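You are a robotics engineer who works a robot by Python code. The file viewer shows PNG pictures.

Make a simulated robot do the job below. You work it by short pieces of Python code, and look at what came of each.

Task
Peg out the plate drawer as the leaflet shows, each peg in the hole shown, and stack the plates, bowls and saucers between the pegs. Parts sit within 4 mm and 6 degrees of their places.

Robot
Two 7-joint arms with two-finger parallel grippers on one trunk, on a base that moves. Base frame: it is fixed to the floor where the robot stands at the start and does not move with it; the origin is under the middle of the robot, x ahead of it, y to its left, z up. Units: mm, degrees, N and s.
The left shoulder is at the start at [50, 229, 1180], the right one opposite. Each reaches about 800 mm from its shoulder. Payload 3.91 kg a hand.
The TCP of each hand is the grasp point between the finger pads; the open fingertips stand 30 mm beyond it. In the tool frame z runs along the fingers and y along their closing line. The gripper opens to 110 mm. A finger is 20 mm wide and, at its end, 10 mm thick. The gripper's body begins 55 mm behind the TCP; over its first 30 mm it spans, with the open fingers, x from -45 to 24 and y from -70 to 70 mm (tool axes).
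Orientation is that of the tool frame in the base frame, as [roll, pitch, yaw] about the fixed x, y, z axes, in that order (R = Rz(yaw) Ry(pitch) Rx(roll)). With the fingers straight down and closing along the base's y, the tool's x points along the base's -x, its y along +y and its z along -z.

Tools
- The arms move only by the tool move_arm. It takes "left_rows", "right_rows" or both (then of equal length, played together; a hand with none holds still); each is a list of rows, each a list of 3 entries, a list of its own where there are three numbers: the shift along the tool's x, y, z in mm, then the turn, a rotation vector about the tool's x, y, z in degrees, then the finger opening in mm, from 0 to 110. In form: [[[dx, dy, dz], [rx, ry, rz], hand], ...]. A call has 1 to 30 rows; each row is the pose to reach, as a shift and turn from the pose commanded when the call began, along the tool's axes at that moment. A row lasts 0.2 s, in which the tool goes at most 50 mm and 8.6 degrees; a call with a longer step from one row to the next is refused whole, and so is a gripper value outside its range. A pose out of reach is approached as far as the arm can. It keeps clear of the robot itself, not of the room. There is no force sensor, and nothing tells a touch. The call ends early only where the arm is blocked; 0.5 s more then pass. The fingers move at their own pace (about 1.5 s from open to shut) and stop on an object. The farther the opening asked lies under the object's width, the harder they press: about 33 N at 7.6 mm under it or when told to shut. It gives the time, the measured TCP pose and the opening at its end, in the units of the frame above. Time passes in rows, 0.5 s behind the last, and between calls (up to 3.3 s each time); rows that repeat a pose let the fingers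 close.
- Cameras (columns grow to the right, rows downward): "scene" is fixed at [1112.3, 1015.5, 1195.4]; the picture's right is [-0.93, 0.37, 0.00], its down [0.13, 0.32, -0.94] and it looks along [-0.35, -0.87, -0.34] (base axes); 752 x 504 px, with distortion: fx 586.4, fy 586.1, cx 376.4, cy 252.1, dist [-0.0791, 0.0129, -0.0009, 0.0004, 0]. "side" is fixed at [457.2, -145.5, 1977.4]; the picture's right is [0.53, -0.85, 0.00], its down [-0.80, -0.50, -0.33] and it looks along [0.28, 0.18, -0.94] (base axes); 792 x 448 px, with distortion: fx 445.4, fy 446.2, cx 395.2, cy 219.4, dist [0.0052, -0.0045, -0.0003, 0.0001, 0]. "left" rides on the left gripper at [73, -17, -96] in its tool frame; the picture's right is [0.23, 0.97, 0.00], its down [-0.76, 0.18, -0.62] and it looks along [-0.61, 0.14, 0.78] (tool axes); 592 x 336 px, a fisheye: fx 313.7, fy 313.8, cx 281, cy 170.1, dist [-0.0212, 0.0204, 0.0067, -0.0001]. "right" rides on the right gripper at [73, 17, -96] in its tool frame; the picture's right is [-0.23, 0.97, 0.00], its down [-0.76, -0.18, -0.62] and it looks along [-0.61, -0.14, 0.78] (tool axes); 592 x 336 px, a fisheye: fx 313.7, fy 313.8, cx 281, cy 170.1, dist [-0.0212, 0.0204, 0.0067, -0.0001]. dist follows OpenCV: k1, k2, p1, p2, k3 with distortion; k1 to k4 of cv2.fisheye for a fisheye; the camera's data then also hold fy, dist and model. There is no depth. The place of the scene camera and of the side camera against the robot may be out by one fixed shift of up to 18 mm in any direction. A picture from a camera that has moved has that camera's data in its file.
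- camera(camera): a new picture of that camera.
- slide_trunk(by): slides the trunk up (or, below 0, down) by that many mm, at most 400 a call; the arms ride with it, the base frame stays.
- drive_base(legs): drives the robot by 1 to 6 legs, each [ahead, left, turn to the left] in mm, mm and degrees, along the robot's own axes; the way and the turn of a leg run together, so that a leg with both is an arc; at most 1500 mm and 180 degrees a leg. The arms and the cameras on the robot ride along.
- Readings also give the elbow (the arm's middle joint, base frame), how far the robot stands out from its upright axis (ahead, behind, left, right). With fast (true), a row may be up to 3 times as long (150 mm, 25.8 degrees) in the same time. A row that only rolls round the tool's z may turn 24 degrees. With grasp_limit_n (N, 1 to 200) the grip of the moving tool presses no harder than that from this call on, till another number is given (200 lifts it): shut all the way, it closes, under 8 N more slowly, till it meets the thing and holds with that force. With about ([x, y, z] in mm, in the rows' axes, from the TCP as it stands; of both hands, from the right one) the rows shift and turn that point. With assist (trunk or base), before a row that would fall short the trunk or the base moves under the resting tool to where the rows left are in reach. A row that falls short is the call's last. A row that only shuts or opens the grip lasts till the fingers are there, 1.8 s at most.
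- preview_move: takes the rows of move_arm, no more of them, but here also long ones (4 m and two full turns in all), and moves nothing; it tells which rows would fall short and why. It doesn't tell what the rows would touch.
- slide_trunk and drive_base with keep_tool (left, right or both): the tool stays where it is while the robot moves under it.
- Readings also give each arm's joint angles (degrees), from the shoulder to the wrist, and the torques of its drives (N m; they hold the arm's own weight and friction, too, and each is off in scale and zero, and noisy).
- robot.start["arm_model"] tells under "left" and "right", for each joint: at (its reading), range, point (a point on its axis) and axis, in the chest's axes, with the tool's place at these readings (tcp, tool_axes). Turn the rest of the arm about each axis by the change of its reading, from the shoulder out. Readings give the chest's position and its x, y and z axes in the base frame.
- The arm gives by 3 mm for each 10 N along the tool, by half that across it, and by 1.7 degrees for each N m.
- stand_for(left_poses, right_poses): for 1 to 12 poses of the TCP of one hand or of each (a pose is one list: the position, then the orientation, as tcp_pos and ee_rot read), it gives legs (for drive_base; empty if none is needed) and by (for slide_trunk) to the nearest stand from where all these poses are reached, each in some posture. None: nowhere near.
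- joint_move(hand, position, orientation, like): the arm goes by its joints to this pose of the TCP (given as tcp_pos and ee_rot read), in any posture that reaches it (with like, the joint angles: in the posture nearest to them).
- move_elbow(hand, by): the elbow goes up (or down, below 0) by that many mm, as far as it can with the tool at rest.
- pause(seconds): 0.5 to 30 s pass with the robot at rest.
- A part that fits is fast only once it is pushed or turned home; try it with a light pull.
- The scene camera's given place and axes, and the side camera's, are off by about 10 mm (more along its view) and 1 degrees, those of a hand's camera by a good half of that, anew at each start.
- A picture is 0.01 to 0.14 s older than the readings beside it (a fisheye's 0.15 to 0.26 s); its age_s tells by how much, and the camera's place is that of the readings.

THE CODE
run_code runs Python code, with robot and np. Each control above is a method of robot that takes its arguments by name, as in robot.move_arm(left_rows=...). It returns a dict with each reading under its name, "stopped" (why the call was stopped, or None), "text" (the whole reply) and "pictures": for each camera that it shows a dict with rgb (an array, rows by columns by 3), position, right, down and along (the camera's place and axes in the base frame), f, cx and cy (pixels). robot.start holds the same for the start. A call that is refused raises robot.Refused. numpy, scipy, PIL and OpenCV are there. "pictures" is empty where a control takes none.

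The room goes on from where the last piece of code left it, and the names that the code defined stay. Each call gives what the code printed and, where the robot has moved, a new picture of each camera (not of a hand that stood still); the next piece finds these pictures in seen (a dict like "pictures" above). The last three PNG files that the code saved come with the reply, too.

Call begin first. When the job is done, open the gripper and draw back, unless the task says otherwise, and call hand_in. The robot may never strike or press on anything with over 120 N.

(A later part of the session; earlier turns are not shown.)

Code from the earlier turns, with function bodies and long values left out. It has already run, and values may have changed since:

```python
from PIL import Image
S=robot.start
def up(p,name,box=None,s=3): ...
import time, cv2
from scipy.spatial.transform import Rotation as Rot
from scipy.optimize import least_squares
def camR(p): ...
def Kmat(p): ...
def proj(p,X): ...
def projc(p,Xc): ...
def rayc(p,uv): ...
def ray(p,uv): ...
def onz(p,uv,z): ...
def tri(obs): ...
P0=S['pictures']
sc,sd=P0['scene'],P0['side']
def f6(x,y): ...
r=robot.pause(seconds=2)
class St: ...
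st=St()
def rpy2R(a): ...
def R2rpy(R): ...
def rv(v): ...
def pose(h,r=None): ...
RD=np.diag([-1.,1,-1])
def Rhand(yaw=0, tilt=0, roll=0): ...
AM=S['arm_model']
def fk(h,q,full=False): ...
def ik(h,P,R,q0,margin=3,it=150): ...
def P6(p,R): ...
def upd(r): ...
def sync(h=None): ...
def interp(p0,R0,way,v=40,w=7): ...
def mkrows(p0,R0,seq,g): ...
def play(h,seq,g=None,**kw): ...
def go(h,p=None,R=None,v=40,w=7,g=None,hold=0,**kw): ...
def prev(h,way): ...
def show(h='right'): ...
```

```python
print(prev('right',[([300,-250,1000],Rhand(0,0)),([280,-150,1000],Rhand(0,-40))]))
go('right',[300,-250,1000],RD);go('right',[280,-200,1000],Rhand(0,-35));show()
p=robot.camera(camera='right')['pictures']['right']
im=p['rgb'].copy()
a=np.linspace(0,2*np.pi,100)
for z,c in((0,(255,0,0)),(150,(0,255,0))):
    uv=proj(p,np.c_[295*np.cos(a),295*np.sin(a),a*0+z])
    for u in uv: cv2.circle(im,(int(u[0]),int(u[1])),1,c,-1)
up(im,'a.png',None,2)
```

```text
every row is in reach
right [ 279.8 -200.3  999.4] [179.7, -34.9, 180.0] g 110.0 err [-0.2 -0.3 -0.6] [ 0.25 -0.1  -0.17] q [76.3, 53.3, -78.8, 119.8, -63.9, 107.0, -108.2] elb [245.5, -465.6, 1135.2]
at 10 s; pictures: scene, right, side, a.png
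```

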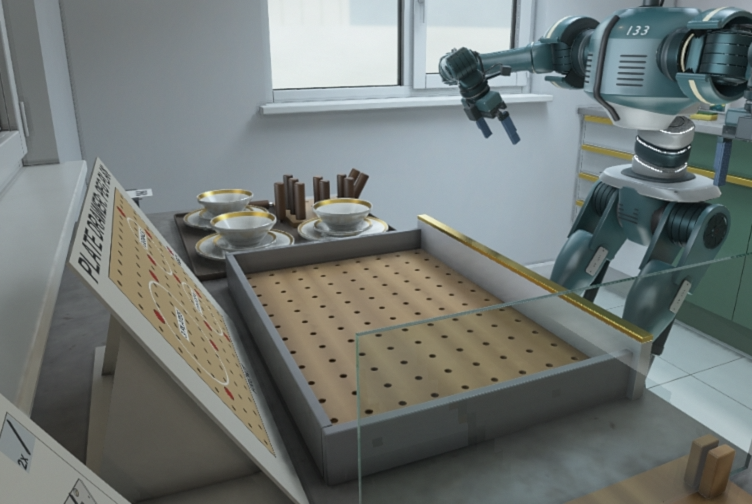

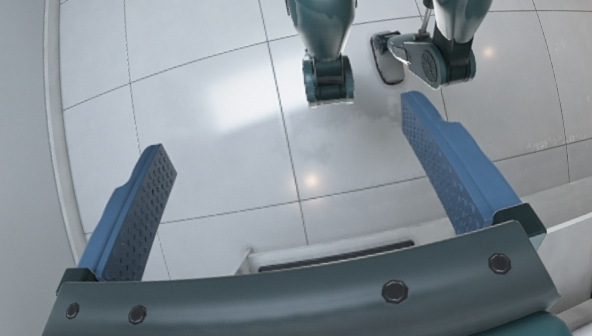

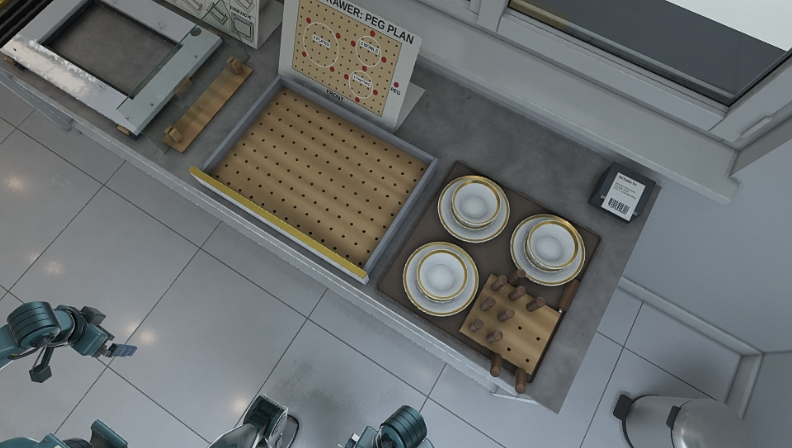

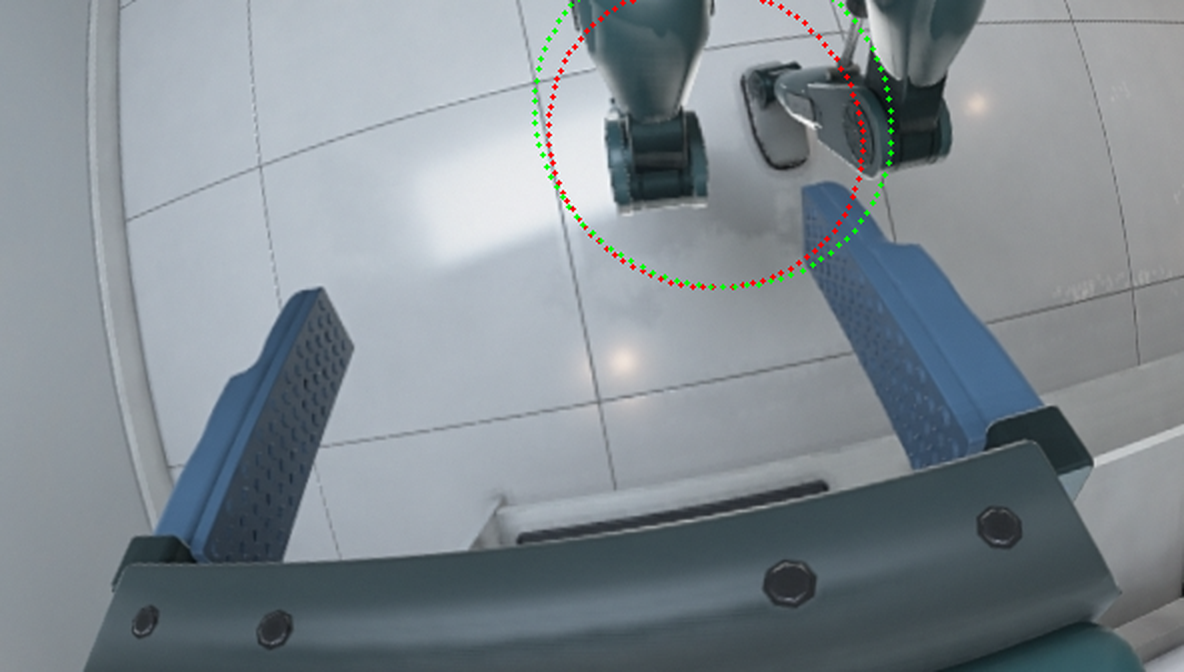

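```python
from scipy import ndimage as ndi
def blobs(rgb,sig=1.2,thr=0.12,big=4):
    g=rgb.astype(float).mean(2)
    bg=cv2.medianBlur(g.astype(np.uint8),2*int(big*1.5)+1).astype(float)+1
    d=np.clip((bg-g)/bg,0,1)
    s=ndi.gaussian_filter(d,sig)
    mx=(s==ndi.maximum_filter(s,2*big+1))&(s>thr)
    out=[]
    for y,x in zip(*np.nonzero(mx)):
        if x<big or y<big or x>=g.shape[1]-big or y>=g.shape[0]-big: continue
        w=d[y-big:y+big+1,x-big:x+big+1]; m=w>0.3*w[big-1:big+2,big-1:big+2].max()
        lab,_=ndi.label(m); 
        if lab[big,big]==0: continue
        m=ndi.binary_dilation(lab==lab[big,big]); ww=w*m
        cy,cx=ndi.center_of_mass(ww); out.append((x-big+cx,y-big+cy))
    return np.array(out)
def f4(x,y): return (180+(x+.5)/4-.5,60+(y+.5)/4-.5)
cor={(0,8):f4(419,135),(12,8):f4(968,437),(12,0):f4(720,815),(0,0):f4(150,466)}
H,_=cv2.findHomography(np.array(list(cor),np.float32),np.array(list(cor.values()),np.float32))
CR=np.array([(c,r) for c in range(13) for r in range(9)],float)
pr=cv2.perspectiveTransform(CR[None],H)[0]
B=blobs(sd['rgb'],1,0.1,3)
D=np.linalg.norm(pr[:,None]-B[None],axis=2);ok=D.min(1)<2
obs_side=(np.nonzero(ok)[0],B[D.argmin(1)[ok]]);print(ok.sum())
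def f3(x,y): return (210+(x+.5)/3-.5,200+(y+.5)/3-.5)
cor={(0,8):f3(371,661),(12,8):f3(117,235),(12,0):f3(622,159),(0,0):f3(1094,475)}
nrm=lambda p,uv:(lambda v:v[:,:2]/v[:,2:])(rayc(p,uv))
H,_=cv2.findHomography(np.array(list(cor),np.float32),nrm(sc,list(cor.values())).astype(np.float32))
pr=cv2.perspectiveTransform(CR[None],H)[0];pr=projc(sc,np.c_[pr,np.ones(len(pr))])
B=blobs(sc['rgb'],1,0.1,4)
D=np.linalg.norm(pr[:,None]-B[None],axis=2);ok=D.min(1)<2.5
obs_scene=(np.nonzero(ok)[0],B[D.argmin(1)[ok]]);print(ok.sum())
def grid(g,cr=CR):
    cr=np.atleast_2d(np.array(cr,float));pit=g[4] if len(g)>4 else 40
    L=np.c_[(cr[:,1]-4)*pit,-(cr[:,0]-6)*pit,np.zeros(len(cr))]
    return L@rv([0,0,g[3]]).T+g[:3]
def res(g): return np.r_[(proj(sd,grid(g)[obs_side[0]])-obs_side[1]).ravel(),(proj(sc,grid(g)[obs_scene[0]])-obs_scene[1]).ravel()]
o=least_squares(res,[800,320,810,0,40]);print(o.x,np.sqrt(np.mean(o.fun**2)));G=o.x
print('corner',tri([(sd,(558,413)),(P0['right'],(160,192))]))
for z in (780,790): print(onz(sd,[(558,413),(376,299),(130,150),(660,187)],z))
```

```text
117
43
[811.15 321.16 831.65  -0.06  37.94] 4.1251761889826675
corner (array([ 614.18, -522.78,  750.81]), [18.810278814262464, 18.81027881425552])
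[[ 601.06 -530.05  780.  ]
 [ 596.51    3.14  780.  ]
 [ 576.49  874.05  780.  ]
 [1312.24 -521.25  780.  ]]
[[ 599.86 -526.84  790.  ]
 [ 595.34    1.9   790.  ]
 [ 575.5   865.54  790.  ]
 [1305.1  -518.11  790.  ]]
at 10 s; pictures: none, as the robot has not moved
```

```python
go('right',[380,-250,1080],RD)
def base(): return np.array(st.r['robot x, y, heading'],float)
def drive(x,y,hd,**kw):
    b=base();d=rv([0,0,-b[2]])@np.array([x-b[0],y-b[1],0]);legs=[]
    if np.hypot(d[0],d[1])>4: legs.append([float(d[0]),float(d[1]),0.])
    if abs(hd-b[2])>0.7: legs.append([0.,0.,float(hd-b[2])])
    if legs: upd(robot.drive_base(legs=legs,**kw)); sync()
    print('base',base(),st.r['chest position'],st.r['stands out'])
drive(240,100,30);show()
```

```text
base [237.7  99.3  30.1] [238.5, 100.0, 1181.9] [428.0, 295.0, 565.0, 556.0]
right [ 692.6   73.4 1079.6] [179.9, -0.2, -150.3] g 110.0 err [0. 0. 0.] [0. 0. 0.] q [90.5, 60.7, -73.1, 119.3, -80.9, 104.9, -120.0] elb [671.7, -214.1, 1189.6]
at 15 s; pictures: scene, right, left, side
```

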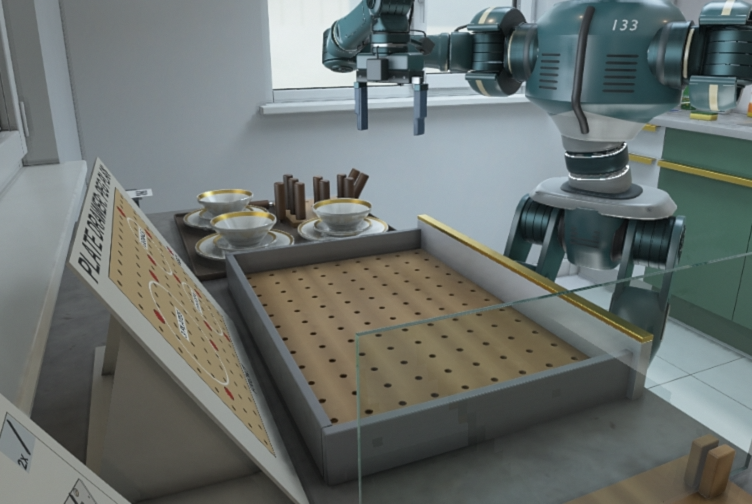

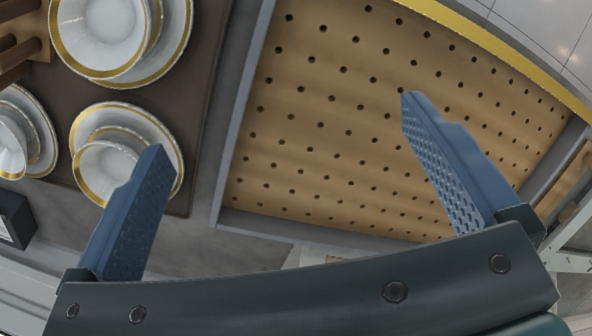

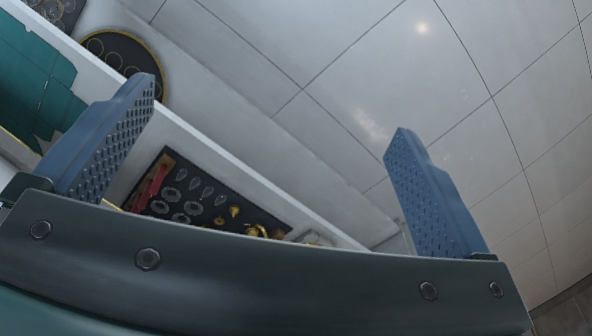

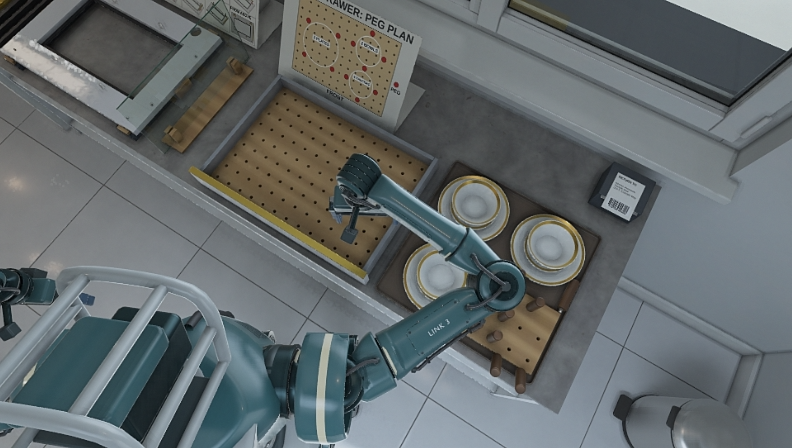

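```python
def snap(c='right'):
    o=robot.camera(camera=c);p=dict(o['pictures'][c])
    if c in('left','right'):
        p['tp'],p['tR']=pose(c,o if c+'_tcp_pos' in o else None);p['hand']=c;p['q']=(o if c+'_joint angles' in o else st.r)[c+'_joint angles']
    return p
cal=[snap()]
plan=[([740,200,1020],Rhand(30,0)),([760,250,960],Rhand(0,0)),([760,200,950],Rhand(60,0)),([800,200,980],Rhand(95,0)),([800,250,980],Rhand(60,-20)),([780,260,960],Rhand(20,-25)),
([760,280,980],Rhand(-30,0)),([780,300,960],Rhand(-60,0)),([740,250,960],Rhand(90,20,90)),([760,200,960],Rhand(90,-20,70)),([760,250,940],Rhand(45,12)),([720,200,1000],Rhand(30,0))]
print(prev('right',plan))
```

```text
right hand would fall short: row 4, 5 (row 4: joint 7 at its end (1 is at the shoulder); short by 31.0 mm and 22.0 degrees; another posture of the arm reaches the last pose; with assist the robot looks for a place from which the rows are in reach)
at 15 s; pictures: scene, side
```

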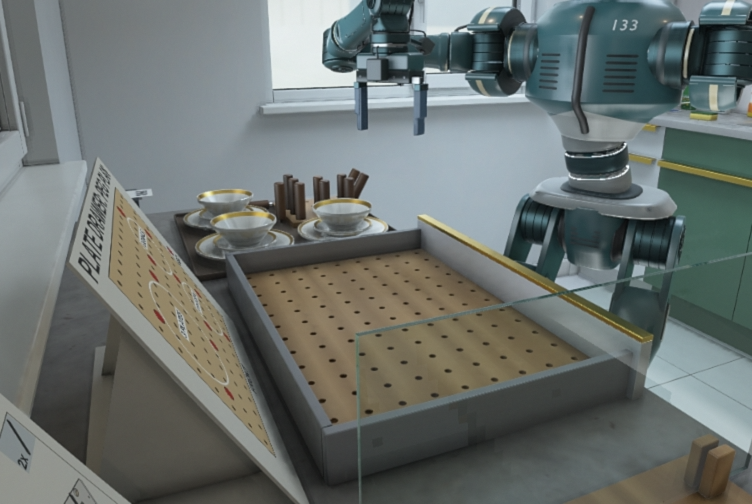

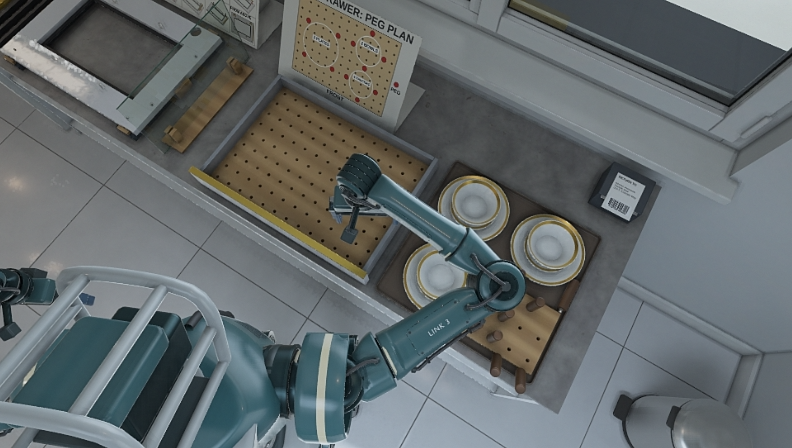

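```python
plan=[([740,200,1020],Rhand(30,0)),([760,250,960],Rhand(0,0)),([760,200,950],Rhand(55,0)),([780,240,960],Rhand(20,-20)),
([760,280,980],Rhand(-30,0)),([780,300,960],Rhand(-70,0)),([800,280,950],Rhand(-120,0)),([800,250,980],Rhand(-170,0)),([800,250,950],Rhand(20,25,180)),([800,300,950],Rhand(60,25,150)),([780,280,930],Rhand(-90,0)),([740,200,1000],Rhand(0,0))]
t=prev('right',plan);print(t)
if t.startswith('every'):
    for p,R in plan:
        go('right',p,R,hold=2);show();cal.append(snap())
    W=np.vstack([np.hstack([c['rgb'] for c in cal[i:i+3]]) for i in range(0,12,3)]);Image.fromarray(W).save('a.png')
```

```text
right hand would fall short: row 8, 9, 10 (row 8: joint 7 at its end (1 is at the shoulder); short by 16.0 mm and 123.0 degrees; another posture of the arm reaches the last pose; with assist the robot looks for a place from which the rows are in reach)
at 15 s; pictures: scene, side
```

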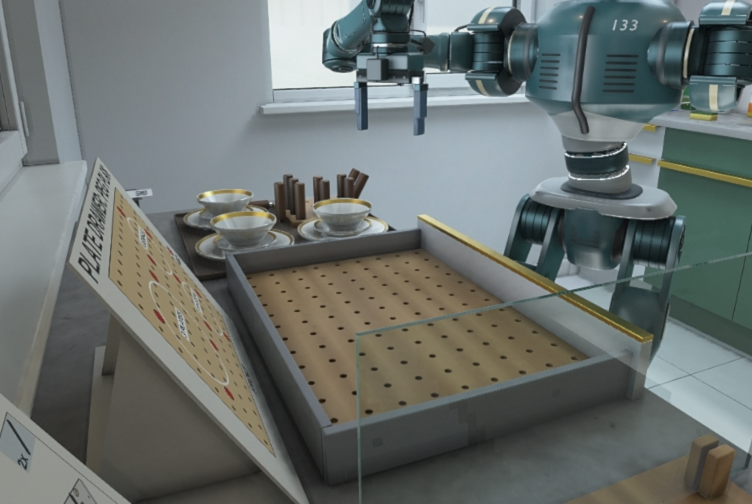

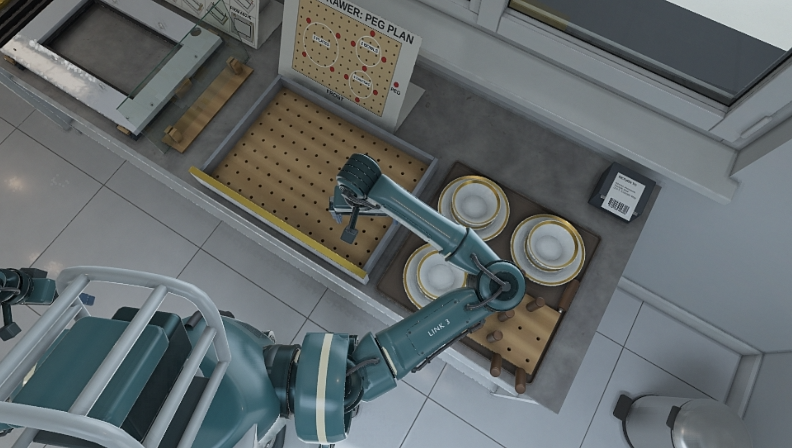

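```python
def mkrows(p0,R0,seq,g):
    rows=[];last=np.zeros(3)
    for p,R in seq:
        v=np.degrees(Rot.from_matrix(R0.T@R).as_rotvec());n=np.linalg.norm(v)
        if n>1e-6:
            v2=v-360*v/n
            if np.linalg.norm(v2-last)<np.linalg.norm(v-last): v=v2
        last=v;rows.append([[float(x) for x in R0.T@(p-p0)],[float(x) for x in v],float(g)])
    return rows
def play(h,seq,g=None,**kw):
    if g is not None: st.grip[h]=float(g)
    for i in range(0,len(seq),24):
        part=seq[i:i+24];p0,R0=st.cmd[h]
        r=upd(robot.move_arm(**{h+'_rows':mkrows(p0,R0,part,st.grip[h])},**kw))
        st.cmd[h]=part[-1]
        e=np.linalg.norm(pose(h)[0]-part[-1][0]);ea=np.degrees(Rot.from_matrix(pose(h)[1].T@part[-1][1]).magnitude())
        if r.get('stopped') or e>8 or ea>4:
            print('OFF',h,round(e,1),round(ea,1),r['text'][:400]); sync(h); raise RuntimeError('move fell short')
    return r
def gop(h,p,R,**kw):
    t=prev(h,[(p,R)])
    if not t.startswith('every'): raise RuntimeError(t)
    return go(h,p,R,**kw)
for p,R in plan:
    try: gop('right',p,R,hold=2)
    except RuntimeError as e: print(e); break
    show();cal.append(snap())
def mosaic(L,n=3,name='a.png'):
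    L=[x['rgb'] if isinstance(x,dict) else x for x in L]
    while len(L)%n: L.append(L[0]*0)
    Image.fromarray(np.vstack([np.hstack(L[i:i+n]) for i in range(0,len(L),n)])).save(name)
mosaic(cal[1:])
```

```text
right [ 740.4  201.5 1019.3] [180.0, 0.2, -149.8] g 110.0 err [ 0.4  1.5 -0.7] [ 0.1  -0.17  0.2 ] q [85.6, 37.4, -79.0, 95.0, -92.9, 98.5, -123.3] elb [703.9, -94.2, 1168.9]
right [760.  250.9 958.9] [180.0, -0.2, -179.9] g 110.0 err [ 0.   0.9 -1.1] [-0.   0.2  0.1] q [80.6, 27.9, -81.6, 81.2, -98.6, 92.8, -97.6] elb [701.4, -44.1, 1137.1]
right [758.4 201.9 949.9] [179.9, 0.1, -124.9] g 110.0 err [-1.6  1.9 -0.1] [0.14 0.02 0.1 ] q [80.1, 37.4, -83.7, 90.9, -97.8, 90.3, -152.1] elb [705.4, -96.1, 1140.2]
right [778.3 240.5 959.6] [-179.8, -20.3, -160.2] g 110.0 err [-1.7  0.5 -0.4] [-0.28  0.22 -0.13] q [81.7, 19.6, -81.9, 55.0, -84.9, 104.1, -133.3] elb [693.7, 1.9, 1141.1]
right [758.9 280.7 980. ] [179.9, 0.1, 150.1] g 110.0 err [-1.1  0.7  0. ] [ 0.04 -0.14  0.1 ] q [84.6, 22.5, -83.4, 75.5, -96.1, 93.0, -67.5] elb [697.9, -12.7, 1156.8]
right [779.2 301.8 961.8] [-179.6, 0.1, 110.1] g 110.0 err [-0.8  1.8  1.8] [-0.23  0.34  0.1 ] q [82.8, 17.3, -83.1, 64.7, -98.1, 91.4, -33.2] elb [690.9, 12.3, 1147.0]
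right [799.  280.7 950.6] [179.8, 0.0, 60.0] g 110.0 err [-1.   0.7  0.6] [-0.1  -0.17 -0.  ] q [81.1, 20.0, -81.7, 64.2, -100.0, 91.0, 13.7] elb [696.7, 0.1, 1138.1]
right [799.1 250.5 980.8] [-179.9, 0.1, 10.0] g 110.0 err [-0.9  0.5  0.8] [ 0.08  0.12 -0.  ] q [83.5, 26.3, -80.9, 72.0, -97.6, 94.1, 64.9] elb [703.0, -34.6, 1151.1]
right [798.7 248.2 948.5] [179.7, -25.0, 20.0] g 110.0 err [-1.3 -1.8 -1.5] [-0.26 -0.09 -0.13] q [80.5, 34.0, -87.7, 93.9, -121.9, 79.6, 72.6] elb [701.4, -74.8, 1137.5]
right [799.7 301.5 951.1] [167.1, -21.4, 92.5] g 110.0 err [-0.3  1.5  1.1] [-0.08  0.21  0.08] q [82.5, 31.5, -89.4, 84.4, -106.6, 63.4, -4.1] elb [704.0, -62.0, 1146.4]
right [778.7 280.3 930.2] [-180.0, 0.1, 90.0] g 110.0 err [-1.3  0.3  0.2] [-0.1  0.  -0. ] q [84.3, 21.5, -92.0, 69.5, -93.5, 84.4, -11.7] elb [698.9, -10.0, 1151.3]
right [740.  200.4 998.8] [-179.9, 0.0, -179.7] g 110.0 err [ 0.   0.4 -1.2] [-0.1 -0.   0.3] q [90.8, 38.3, -89.8, 95.5, -89.3, 90.8, -93.0] elb [703.8, -96.5, 1186.2]
at 39 s; pictures: scene, right, side, a.png
```

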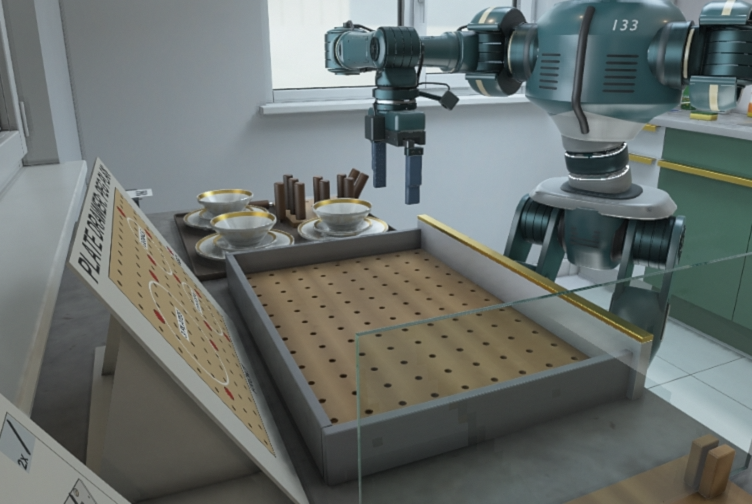

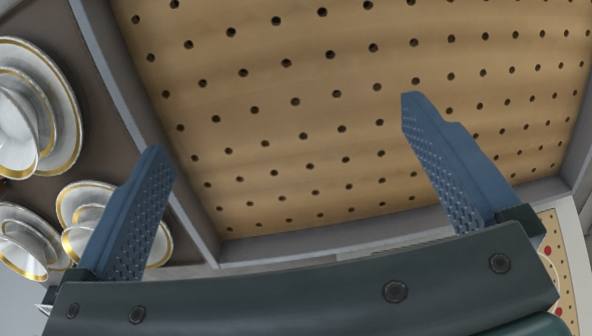

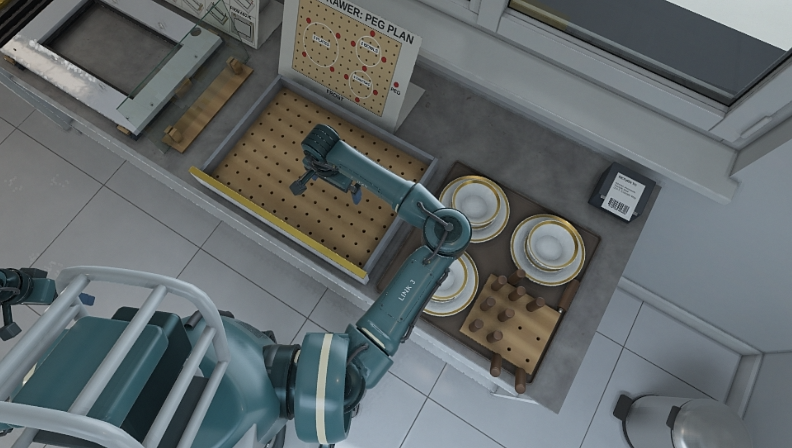

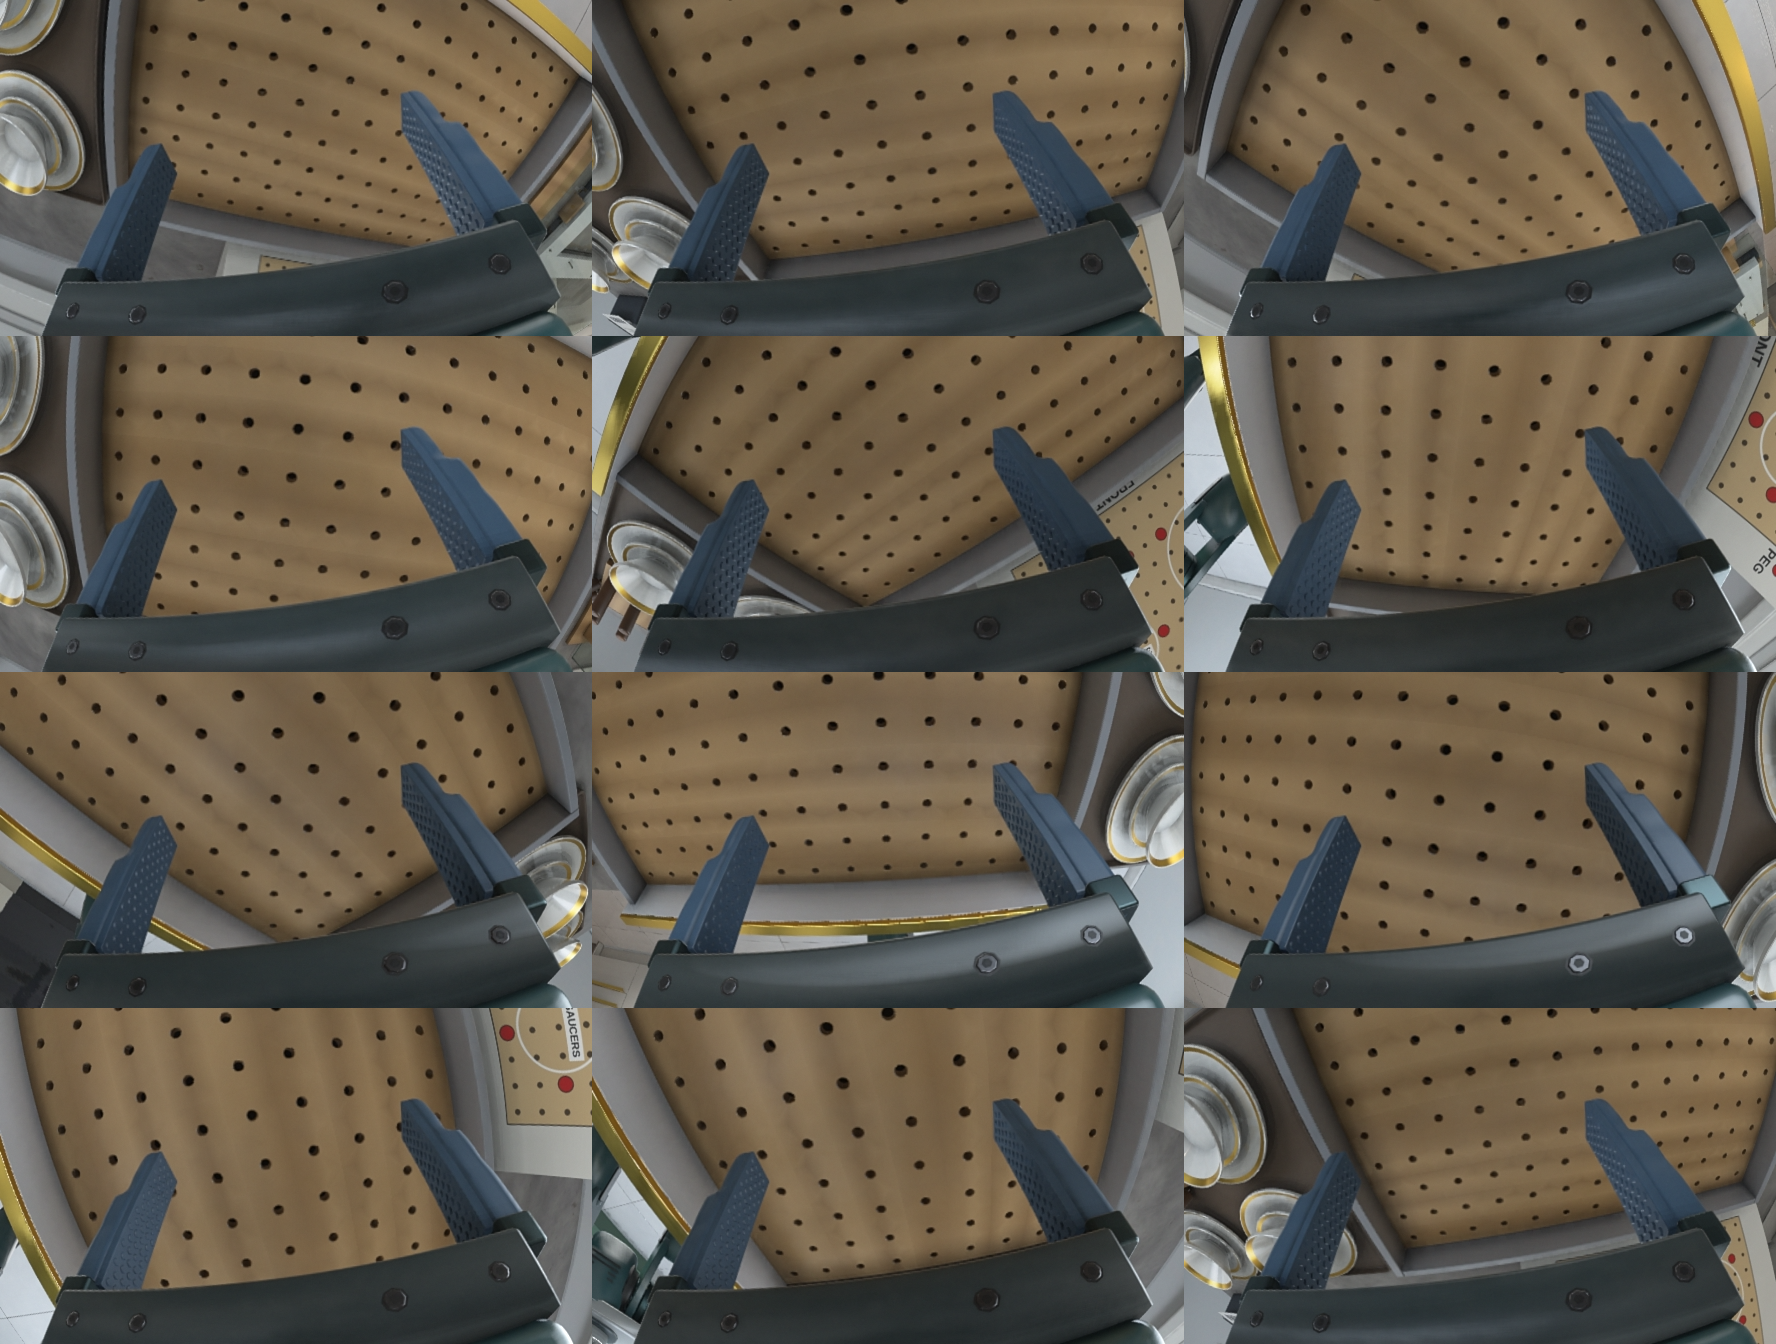

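```python
def holes(rgb):
    f=rgb.astype(np.float32);g=f[...,0]*.6+f[...,1]*.4
    bg=cv2.morphologyEx(cv2.GaussianBlur(g,(0,0),1),cv2.MORPH_CLOSE,cv2.getStructuringElement(cv2.MORPH_ELLIPSE,(21,21)))
    bg=cv2.GaussianBlur(bg,(0,0),2)
    d=1-g/(bg+1)
    lab,n=ndi.label(d>0.25);out=[]
    wood=(f[...,0]>f[...,2]*1.28)&(f[...,0]>70)&(f[...,1]<f[...,0]*.93)&(f[...,1]>f[...,0]*.65)
    for i,s in enumerate(ndi.find_objects(lab),1):
        y0,y1,x0,x1=s[0].start-4,s[0].stop+4,s[1].start-4,s[1].stop+4
        if y0<1 or x0<1 or y1>g.shape[0] or x1>g.shape[1] or y1-y0>32 or x1-x0>32: continue
        m=lab[y0:y1,x0:x1]==i
        if m.sum()<6 or d[y0:y1,x0:x1][m].max()<.4: continue
        m1=ndi.binary_dilation(m,iterations=1);ring=ndi.binary_dilation(m,iterations=4)&~ndi.binary_dilation(m,iterations=2)
        if wood[y0:y1,x0:x1][ring].mean()<.97: continue
        w=np.clip((d[y0:y1,x0:x1]-.08)/.35,0,1)*m1
        cy,cx=ndi.center_of_mass(w);out.append((x0+cx,y0+cy,w.sum()))
    return np.array(out).reshape(-1,3)
for c in cal: c['h']=holes(c['rgb'])
print([len(c['h']) for c in cal])
# nominal mount
def mount0(c): return c['tR'].T@(c['position']-c['tp']), c['tR'].T@camR(c).T
for c in cal[:3]: print(mount0(c)[0],Rot.from_matrix(mount0(c)[1]).as_rotvec(degrees=True))
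for z in (800,810,820):
    X=onz(cal[1],cal[1]['h'][:,:2],z);D=np.linalg.norm(X[:,None]-X[None],axis=2)+np.eye(len(X))*1e3;print(z,np.median(D.min(1)))
im=np.full((900,1200,3),255,np.uint8)
for i,c in enumerate(cal):
    for X in onz(c,c['h'][:,:2],808): cv2.circle(im,(int((620-X[1])*2),int((1030-X[0])*2)),2,[int(v) for v in np.random.RandomState(i).randint(0,200,3)],-1)
Image.fromarray(im).save('a.png')
```

```text
[84, 78, 73, 59, 60, 77, 58, 55, 61, 63, 48, 45, 79]
[ 73.56  15.69 -94.42] [-27.45 -34.44  98.7 ]
[ 72.19  15.94 -95.45] [-27.35 -34.33  98.62]
[ 70.8   15.62 -94.35] [-27.36 -34.69  98.74]
800 43.14938292744983
810 41.7773834702973
820 40.40538401314468
at 39 s; pictures: a.png
```

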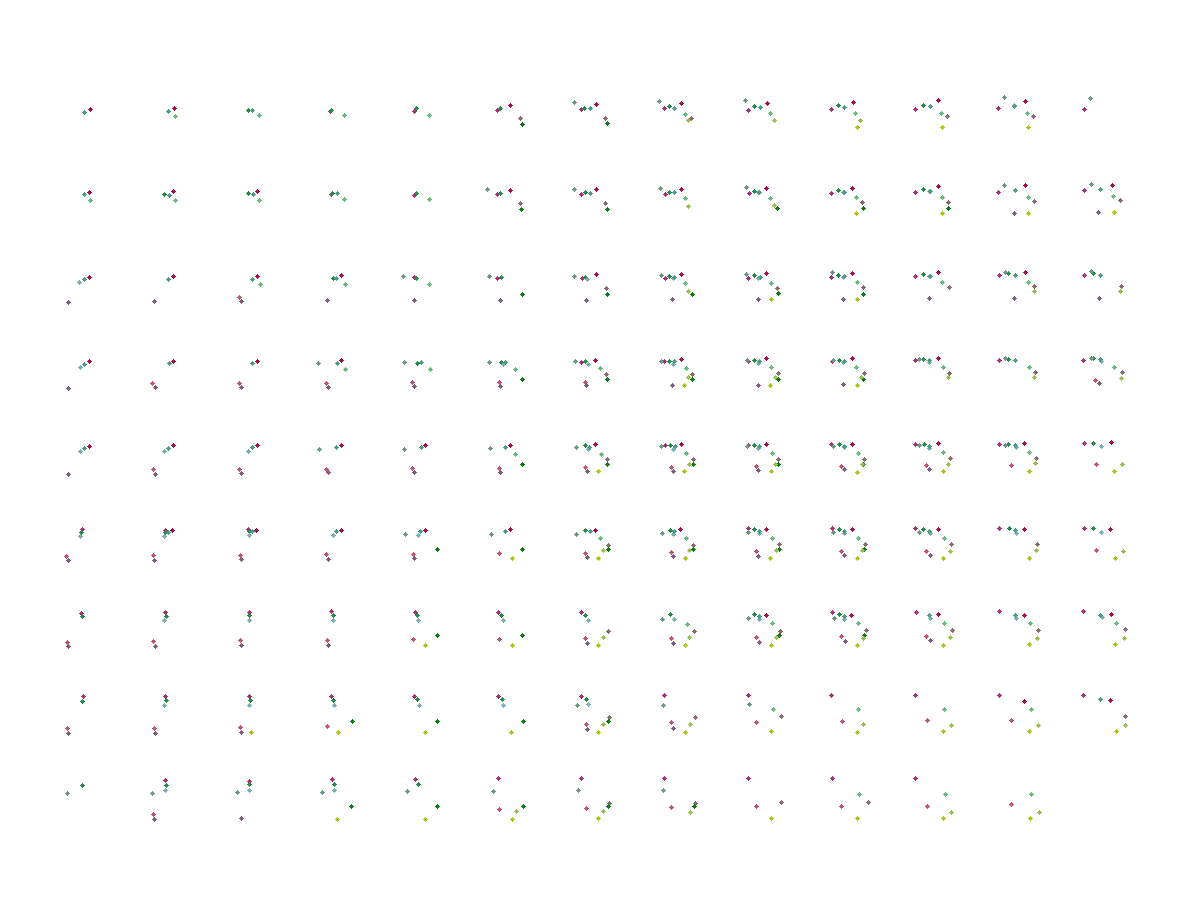

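```python
G0=np.array([802,324,822,0,40.])
def match(c,g,z=None,tol=15):
    X=onz(c,c['h'][:,:2],g[2] if z is None else z);Gp=grid(g)
    D=np.linalg.norm(X[:,None,:2]-Gp[None,:,:2],axis=2);ok=D.min(1)<tol
    c['id']=D.argmin(1)[ok];c['uv']=c['h'][ok,:2]
for c in cal: match(c,G0)
print([len(c['id']) for c in cal])
# per picture camera pose in the grid frame
def pnp(c,g,X=None,uv=None):
    X=grid(g)[c['id']] if X is None else X;uv=c['uv'] if uv is None else uv
    R0=camR(c)
    f=lambda x:(projc(c,(X-c['position']-x[:3])@(rv(x[3:])@R0.T))-uv).ravel()
    o=least_squares(f,np.zeros(6),loss='soft_l1',f_scale=.4)
    return c['position']+o.x[:3],rv(o.x[3:])@R0.T,np.sqrt(np.mean(o.fun**2))
for c in cal:
    c['pp'],c['pR'],e=pnp(c,G0);print(round(e,2),c['pp']-c['position'],Rot.from_matrix(camR(c)@c['pR']).as_rotvec(degrees=True))
Mt0=np.array([73,17,-96.]);MR0=Rot.from_matrix([mount0(c)[1] for c in cal]).mean().as_matrix()
print(np.mean([mount0(c)[0] for c in cal],0),np.std([mount0(c)[0] for c in cal],0))
def fit(mode,cs):
    def f(x):
        out=[]
        Rg=rv(x[9:12]);s=x[12]
        for c in cs:
            if mode=='tcp': tp,tR=c['tp'],c['tR']
            else: tR=camR(c).T@MR0.T;tp=c['position']-tR@Mt0
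            cp=tp+tR@(Mt0+x[:3]);cR=tR@MR0@rv(x[3:6])
            wp=Rg@(c['pp']-G0[:3])*s+G0[:3]+x[6:9];wR=Rg@c['pR']
            out.append(np.r_[cp-wp,4*Rot.from_matrix(cR@wR.T).as_rotvec(degrees=True)])
        return np.ravel(out)
    o=least_squares(f,np.r_[np.zeros(12),1]);print(mode,o.x,o.x[12]*40);print(o.fun.reshape(-1,6).std(0));return o
o1=fit('tcp',cal);o2=fit('pic',cal)
```

```text
[84, 77, 71, 59, 60, 63, 51, 55, 61, 63, 41, 45, 71]
0.14 [ 2.58  5.63 -2.98] [-0.06  0.16  0.14]
0.11 [ 2.06  3.67 -3.1 ] [-0.07  0.13  0.28]
0.14 [ 1.33  3.31 -2.01] [-0.02  0.43  0.25]
0.12 [ 2.83  4.22 -2.58] [-0.01  0.06  0.39]
0.12 [ 0.07  2.05 -2.77] [-0.11  0.21  0.27]
0.15 [ 3.81  3.44 -3.46] [-0.13  0.16  0.29]
0.1 [ 2.86  3.63 -2.46] [0.07 0.11 0.39]
0.11 [ 3.    3.09 -3.55] [0.01 0.25 0.15]
0.11 [ 1.08  4.05 -3.07] [-0.13  0.32  0.42]
0.1 [ 4.32  4.38 -3.16] [0.14 0.25 0.31]
0.1 [ 3.77  6.76 -2.13] [0.09 0.13 0.15]
0.1 [ 2.69  2.68 -2.04] [0.19 0.32 0.27]
0.12 [ 2.68  4.03 -2.97] [-0.05  0.22  0.21]
[ 72.12  16.62 -94.65] [1.54 1.25 0.75]
tcp [-0.26 -0.56  7.18  0.    0.38  0.02 -3.82 -2.   -3.61  0.02  0.02  0.31  1.  ] 40.12036728020205
[0.53 0.67 0.71 0.5  0.29 0.43]
pic [ 0.04 -0.06  7.3  -0.    0.29  0.14 -2.44 -3.26 -5.55  0.    0.02  0.15  1.  ] 40.1876532515488
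[0.64 0.5  0.52 0.4  0.34 0.41]
at 39 s; pictures: none, as the robot has not moved
```

```python
plan=[([780,250,1000],Rhand(-90,0)),([800,280,980],Rhand(30,30,120)),([800,280,960],Rhand(45,50,180)),([820,280,960],Rhand(0,45,180)),([800,300,960],Rhand(90,45,180)),([780,300,960],Rhand(80,45,100)),([760,250,980],Rhand(-90,0)),([740,220,980],Rhand(0,-35)),([740,200,1000],Rhand(0,0))]
n0=len(cal)
for p,R in plan:
    try: gop('right',p,R,hold=2)
    except RuntimeError as e: print(e); continue
    show();cal.append(snap())
mosaic(cal[n0:])
for c in cal[n0:]:
    c['h']=holes(c['rgb']);match(c,G0);c['pp'],c['pR'],e=pnp(c,G0);print(len(c['id']),round(e,2),c['pp']-c['position'])
o1=fit('tcp',cal);o2=fit('pic',cal)
```

```text
right [778.5 250.1 999.3] [-179.7, 0.2, 89.9] g 110.0 err [-1.5  0.1 -0.7] [-0.2  0.3 -0.1] q [92.3, 27.5, -92.0, 77.0, -87.6, 89.8, -10.5] elb [705.2, -41.0, 1191.4]
right [800.1 280.6 980.1] [153.5, -14.6, 93.8] g 110.0 err [0.1 0.6 0.1] [0.12 0.07 0.38] q [90.3, 32.2, -96.9, 93.9, -118.0, 70.0, 8.1] elb [705.5, -62.7, 1179.0]
right [798.6 280.9 961.2] [-179.9, -49.8, 45.1] g 110.0 err [-1.4  0.9  1.2] [-0.1   0.19  0.18] q [71.9, 41.7, -85.2, 105.0, -147.7, 56.7, 62.7] elb [692.1, -119.7, 1106.2]
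right [819.3 281.5 960.7] [-179.9, -45.0, -0.1] g 110.0 err [-0.7  1.5  0.7] [ 0.07 -0.   -0.03] q [74.6, 22.8, -84.9, 88.5, -149.0, 92.7, 94.7] elb [692.5, -20.3, 1106.4]
right [798.  301.3 959.8] [-179.8, -45.0, 90.1] g 110.0 err [-2.   1.3 -0.2] [-0.    0.14  0.24] q [76.7, 40.7, -86.2, 84.5, -82.2, 41.7, -24.7] elb [698.7, -110.7, 1127.8]
right [779.4 301.  959.3] [135.5, -7.1, 162.9] g 110.0 err [-0.6  1.  -0.7] [-0.04  0.06  0.01] q [80.1, 42.6, -92.6, 94.7, -101.4, 36.4, -75.4] elb [700.0, -125.4, 1143.9]
right [758.3 249.6 979.2] [-179.9, 0.1, 90.1] g 110.0 err [-1.7 -0.4 -0.8] [-0.1  0.1  0.1] q [91.0, 28.3, -94.0, 81.7, -88.5, 86.8, -6.8] elb [705.7, -43.9, 1188.0]
right [737.8 220.9 978.8] [179.8, -34.7, -179.5] g 110.0 err [-2.2  0.9 -1.2] [ 0.17 -0.3   0.39] q [81.3, 27.8, -82.3, 63.2, -66.3, 103.7, -111.5] elb [703.4, -45.8, 1141.8]
right [ 740.1  200.7 1000.6] [179.8, 0.0, -179.7] g 110.0 err [0.1 0.7 0.6] [0.2 0.  0.3] q [89.0, 38.4, -87.1, 95.7, -90.6, 92.2, -93.0] elb [707.5, -99.4, 1179.0]
38 0.08 [ 1.05  4.53 -2.89]
51 0.08 [ 5.05  4.47 -2.88]
60 0.11 [ 5.04  5.24 -1.66]
50 0.09 [ 6.25  3.97 -1.04]
41 0.11 [ 2.44  7.71 -2.32]
50 0.1 [ 3.13  8.33 -0.72]
43 0.12 [ 2.87  3.42 -2.58]
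60 0.11 [-1.33  5.16 -1.98]
72 0.12 [ 2.29  4.46 -3.47]
tcp [-0.01 -0.04  5.21  0.02  0.27  0.18 -3.57 -2.04 -1.74  0.02  0.03  0.12  1.  ] 40.13220474184814
[0.7  0.67 0.74 0.36 0.34 0.48]
pic [ 0.07  0.19  5.66  0.02  0.24  0.2  -2.28 -3.39 -3.78  0.01  0.03  0.08  1.  ] 40.17933299191328
[0.57 0.7  0.52 0.34 0.35 0.49]
at 61 s; pictures: scene, side, a.png
```

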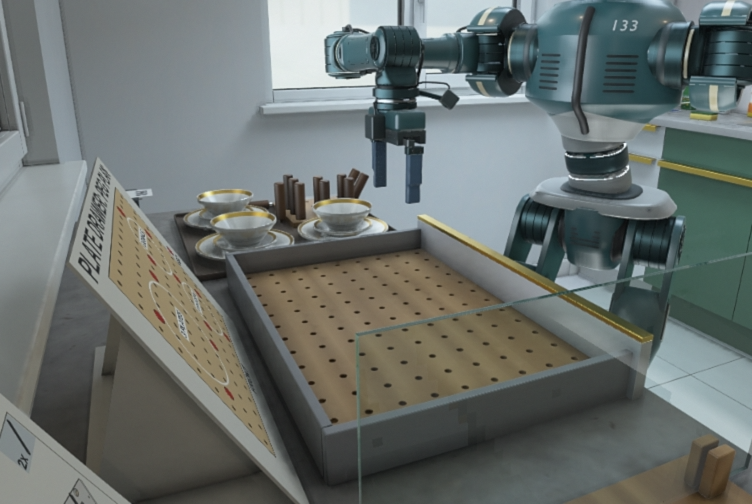

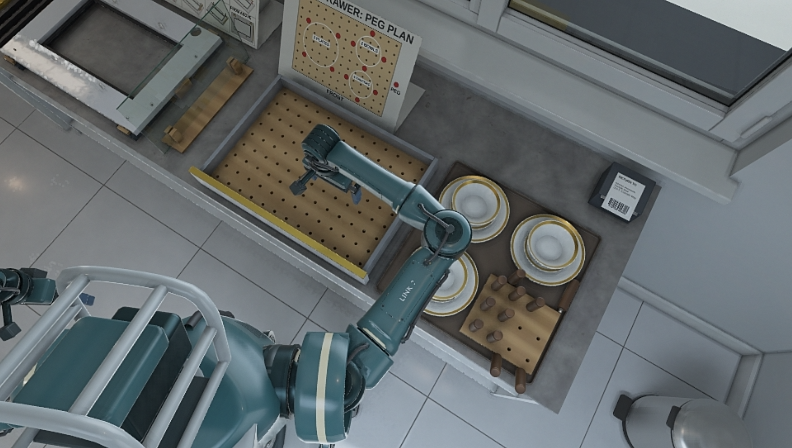

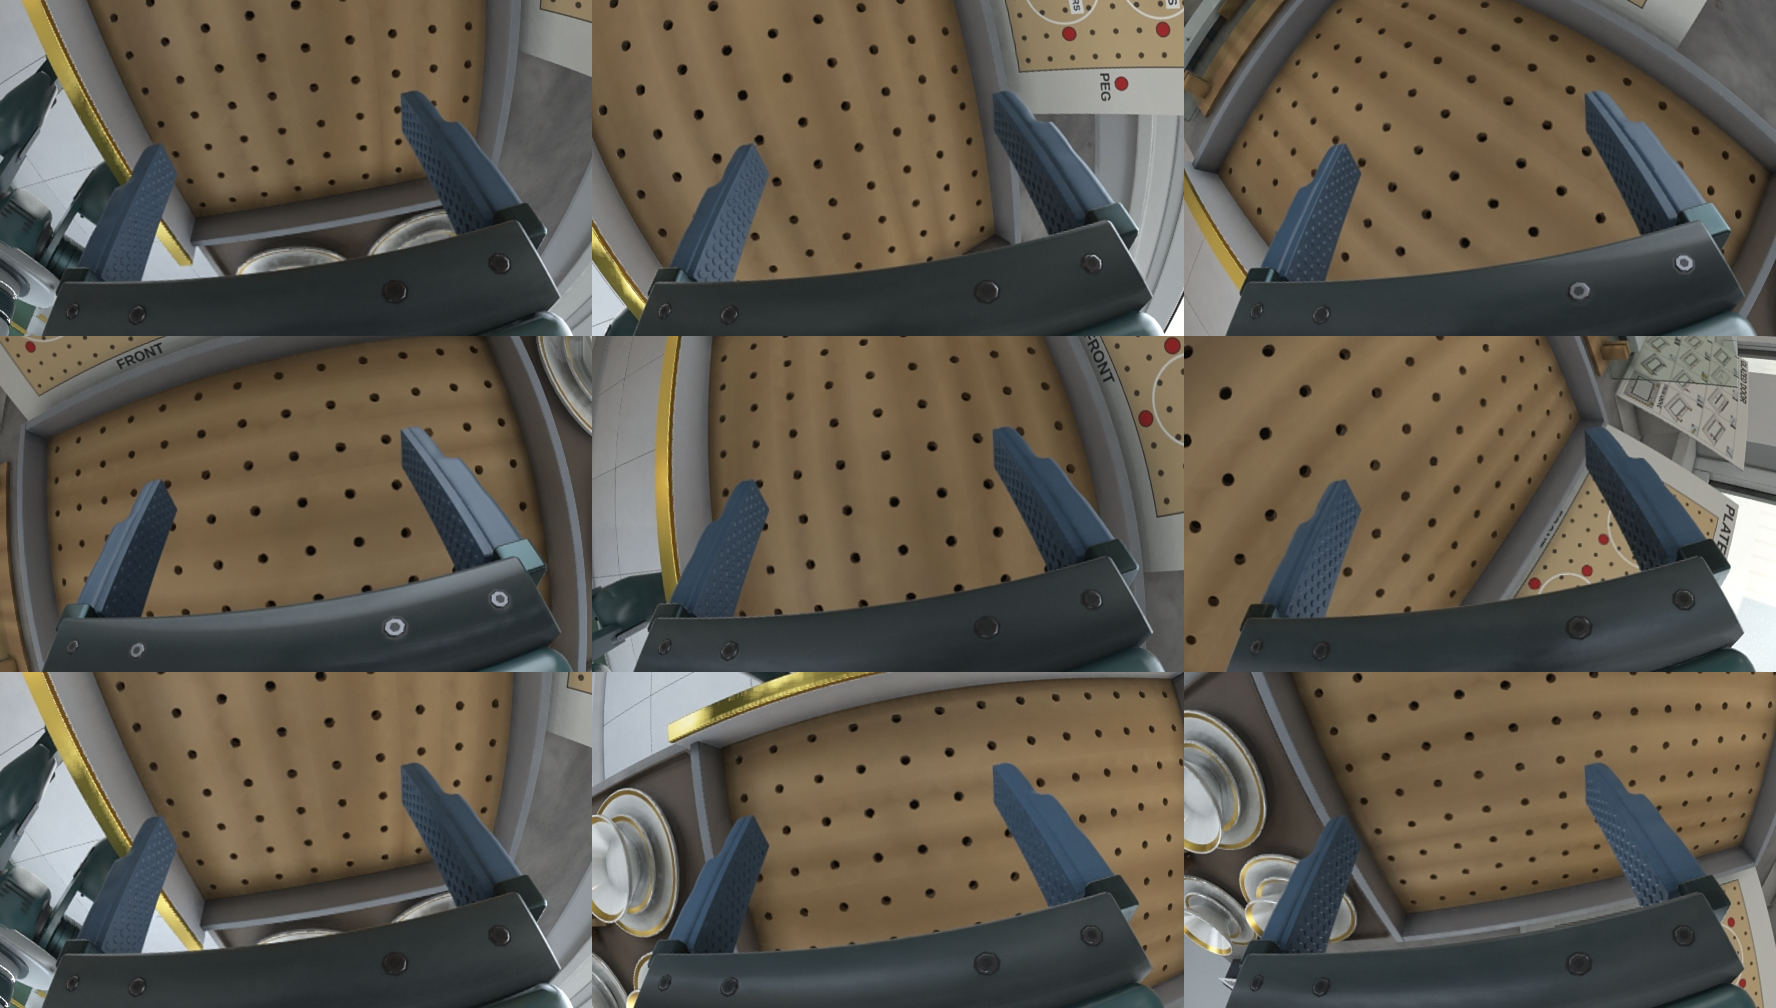

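```python
def handpose_pic(c):
    tR=camR(c).T@MR0.T;return c['position']-tR@Mt0,tR
def f(x):
    out=[];Rg=rv([0,0,x[9]])
    for c in cal:
        for k,(tp,tR) in enumerate(((c['tp'],c['tR']),handpose_pic(c))):
            cp=tp+tR@(Mt0+x[:3])+(x[10:13] if k else -x[10:13]);cR=tR@MR0@rv(x[3:6])
            wp=Rg@(c['pp']-G0[:3])+G0[:3]+x[6:9];wR=Rg@c['pR']
            out.append(np.r_[cp-wp,6*Rot.from_matrix(cR@wR.T).as_rotvec(degrees=True)])
    return np.ravel(out)
o=least_squares(f,np.zeros(13));print(o.x,o.fun.reshape(-1,6).std(0))
print(np.sqrt(np.diag(np.linalg.inv(o.jac.T@o.jac)))*o.fun.std())
Mt=Mt0+o.x[:3];MR=MR0@rv(o.x[3:6]);G=G0.copy();G[:3]+=o.x[6:9];G[3]=o.x[9];print(Mt,G)
def toolcam(c=None):
    c=c or cal[0]
    d={k:c[k] for k in('f','fy','cx','cy','dist','model')};d.update(position=Mt,right=MR[:,0],down=MR[:,1],along=MR[:,2]);return d
TC=toolcam()
def draw(p,curves,name='a.png',box=None,s=3,rgb=None,gain=1):
    rgb=p['rgb'] if rgb is None else rgb
    box=box or (0,0,rgb.shape[1],rgb.shape[0])
    im=cv2.resize(rgb[box[1]:box[3],box[0]:box[2]],None,fx=s,fy=s,interpolation=cv2.INTER_CUBIC)
    if gain!=1: im=np.clip(255*(im/255.)**(1/gain),0,255).astype(np.uint8)
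    cols=[(255,0,0),(0,255,0),(0,255,255),(255,0,255),(255,255,0)]
    for i,X in enumerate(curves):
        uv=(proj(p,X)-box[:2]+.5)*s-.5
        if len(uv)==1: cv2.drawMarker(im,(int(round(uv[0,0])),int(round(uv[0,1]))),cols[i%5],cv2.MARKER_CROSS,9,1)
        else: cv2.polylines(im,[np.round(np.clip(uv,-1e4,1e4)*16).astype(np.int32)],False,cols[i%5],1,cv2.LINE_AA,4)
    if name: Image.fromarray(im).save(name)
    return im
def finger(s,w=110): return np.array([[10,s*w/2,-55],[10,s*w/2,30],[-10,s*w/2,30],[-10,s*w/2,-55],[-10,s*w/2,30],[-10,s*(w/2+10),30],[10,s*(w/2+10),30],[10,s*w/2,30]],float)
draw(TC,[finger(1),finger(-1),[0,0,0]],rgb=cal[8]['rgb'],gain=1.4);
```

```text
[-0.38  0.03  5.7   0.01  0.28  0.18 -2.87 -3.09 -2.09  0.11 -0.53  0.74  0.68] [0.67 0.72 0.62 0.55 0.52 0.72]
[0.12 0.13 0.3  0.02 0.02 0.04 0.13 0.11 0.3  0.04 0.1  0.1  0.1 ]
[ 72.62  17.03 -90.3 ] [799.13 320.91 819.91   0.11  40.  ]
at 61 s; pictures: a.png
```

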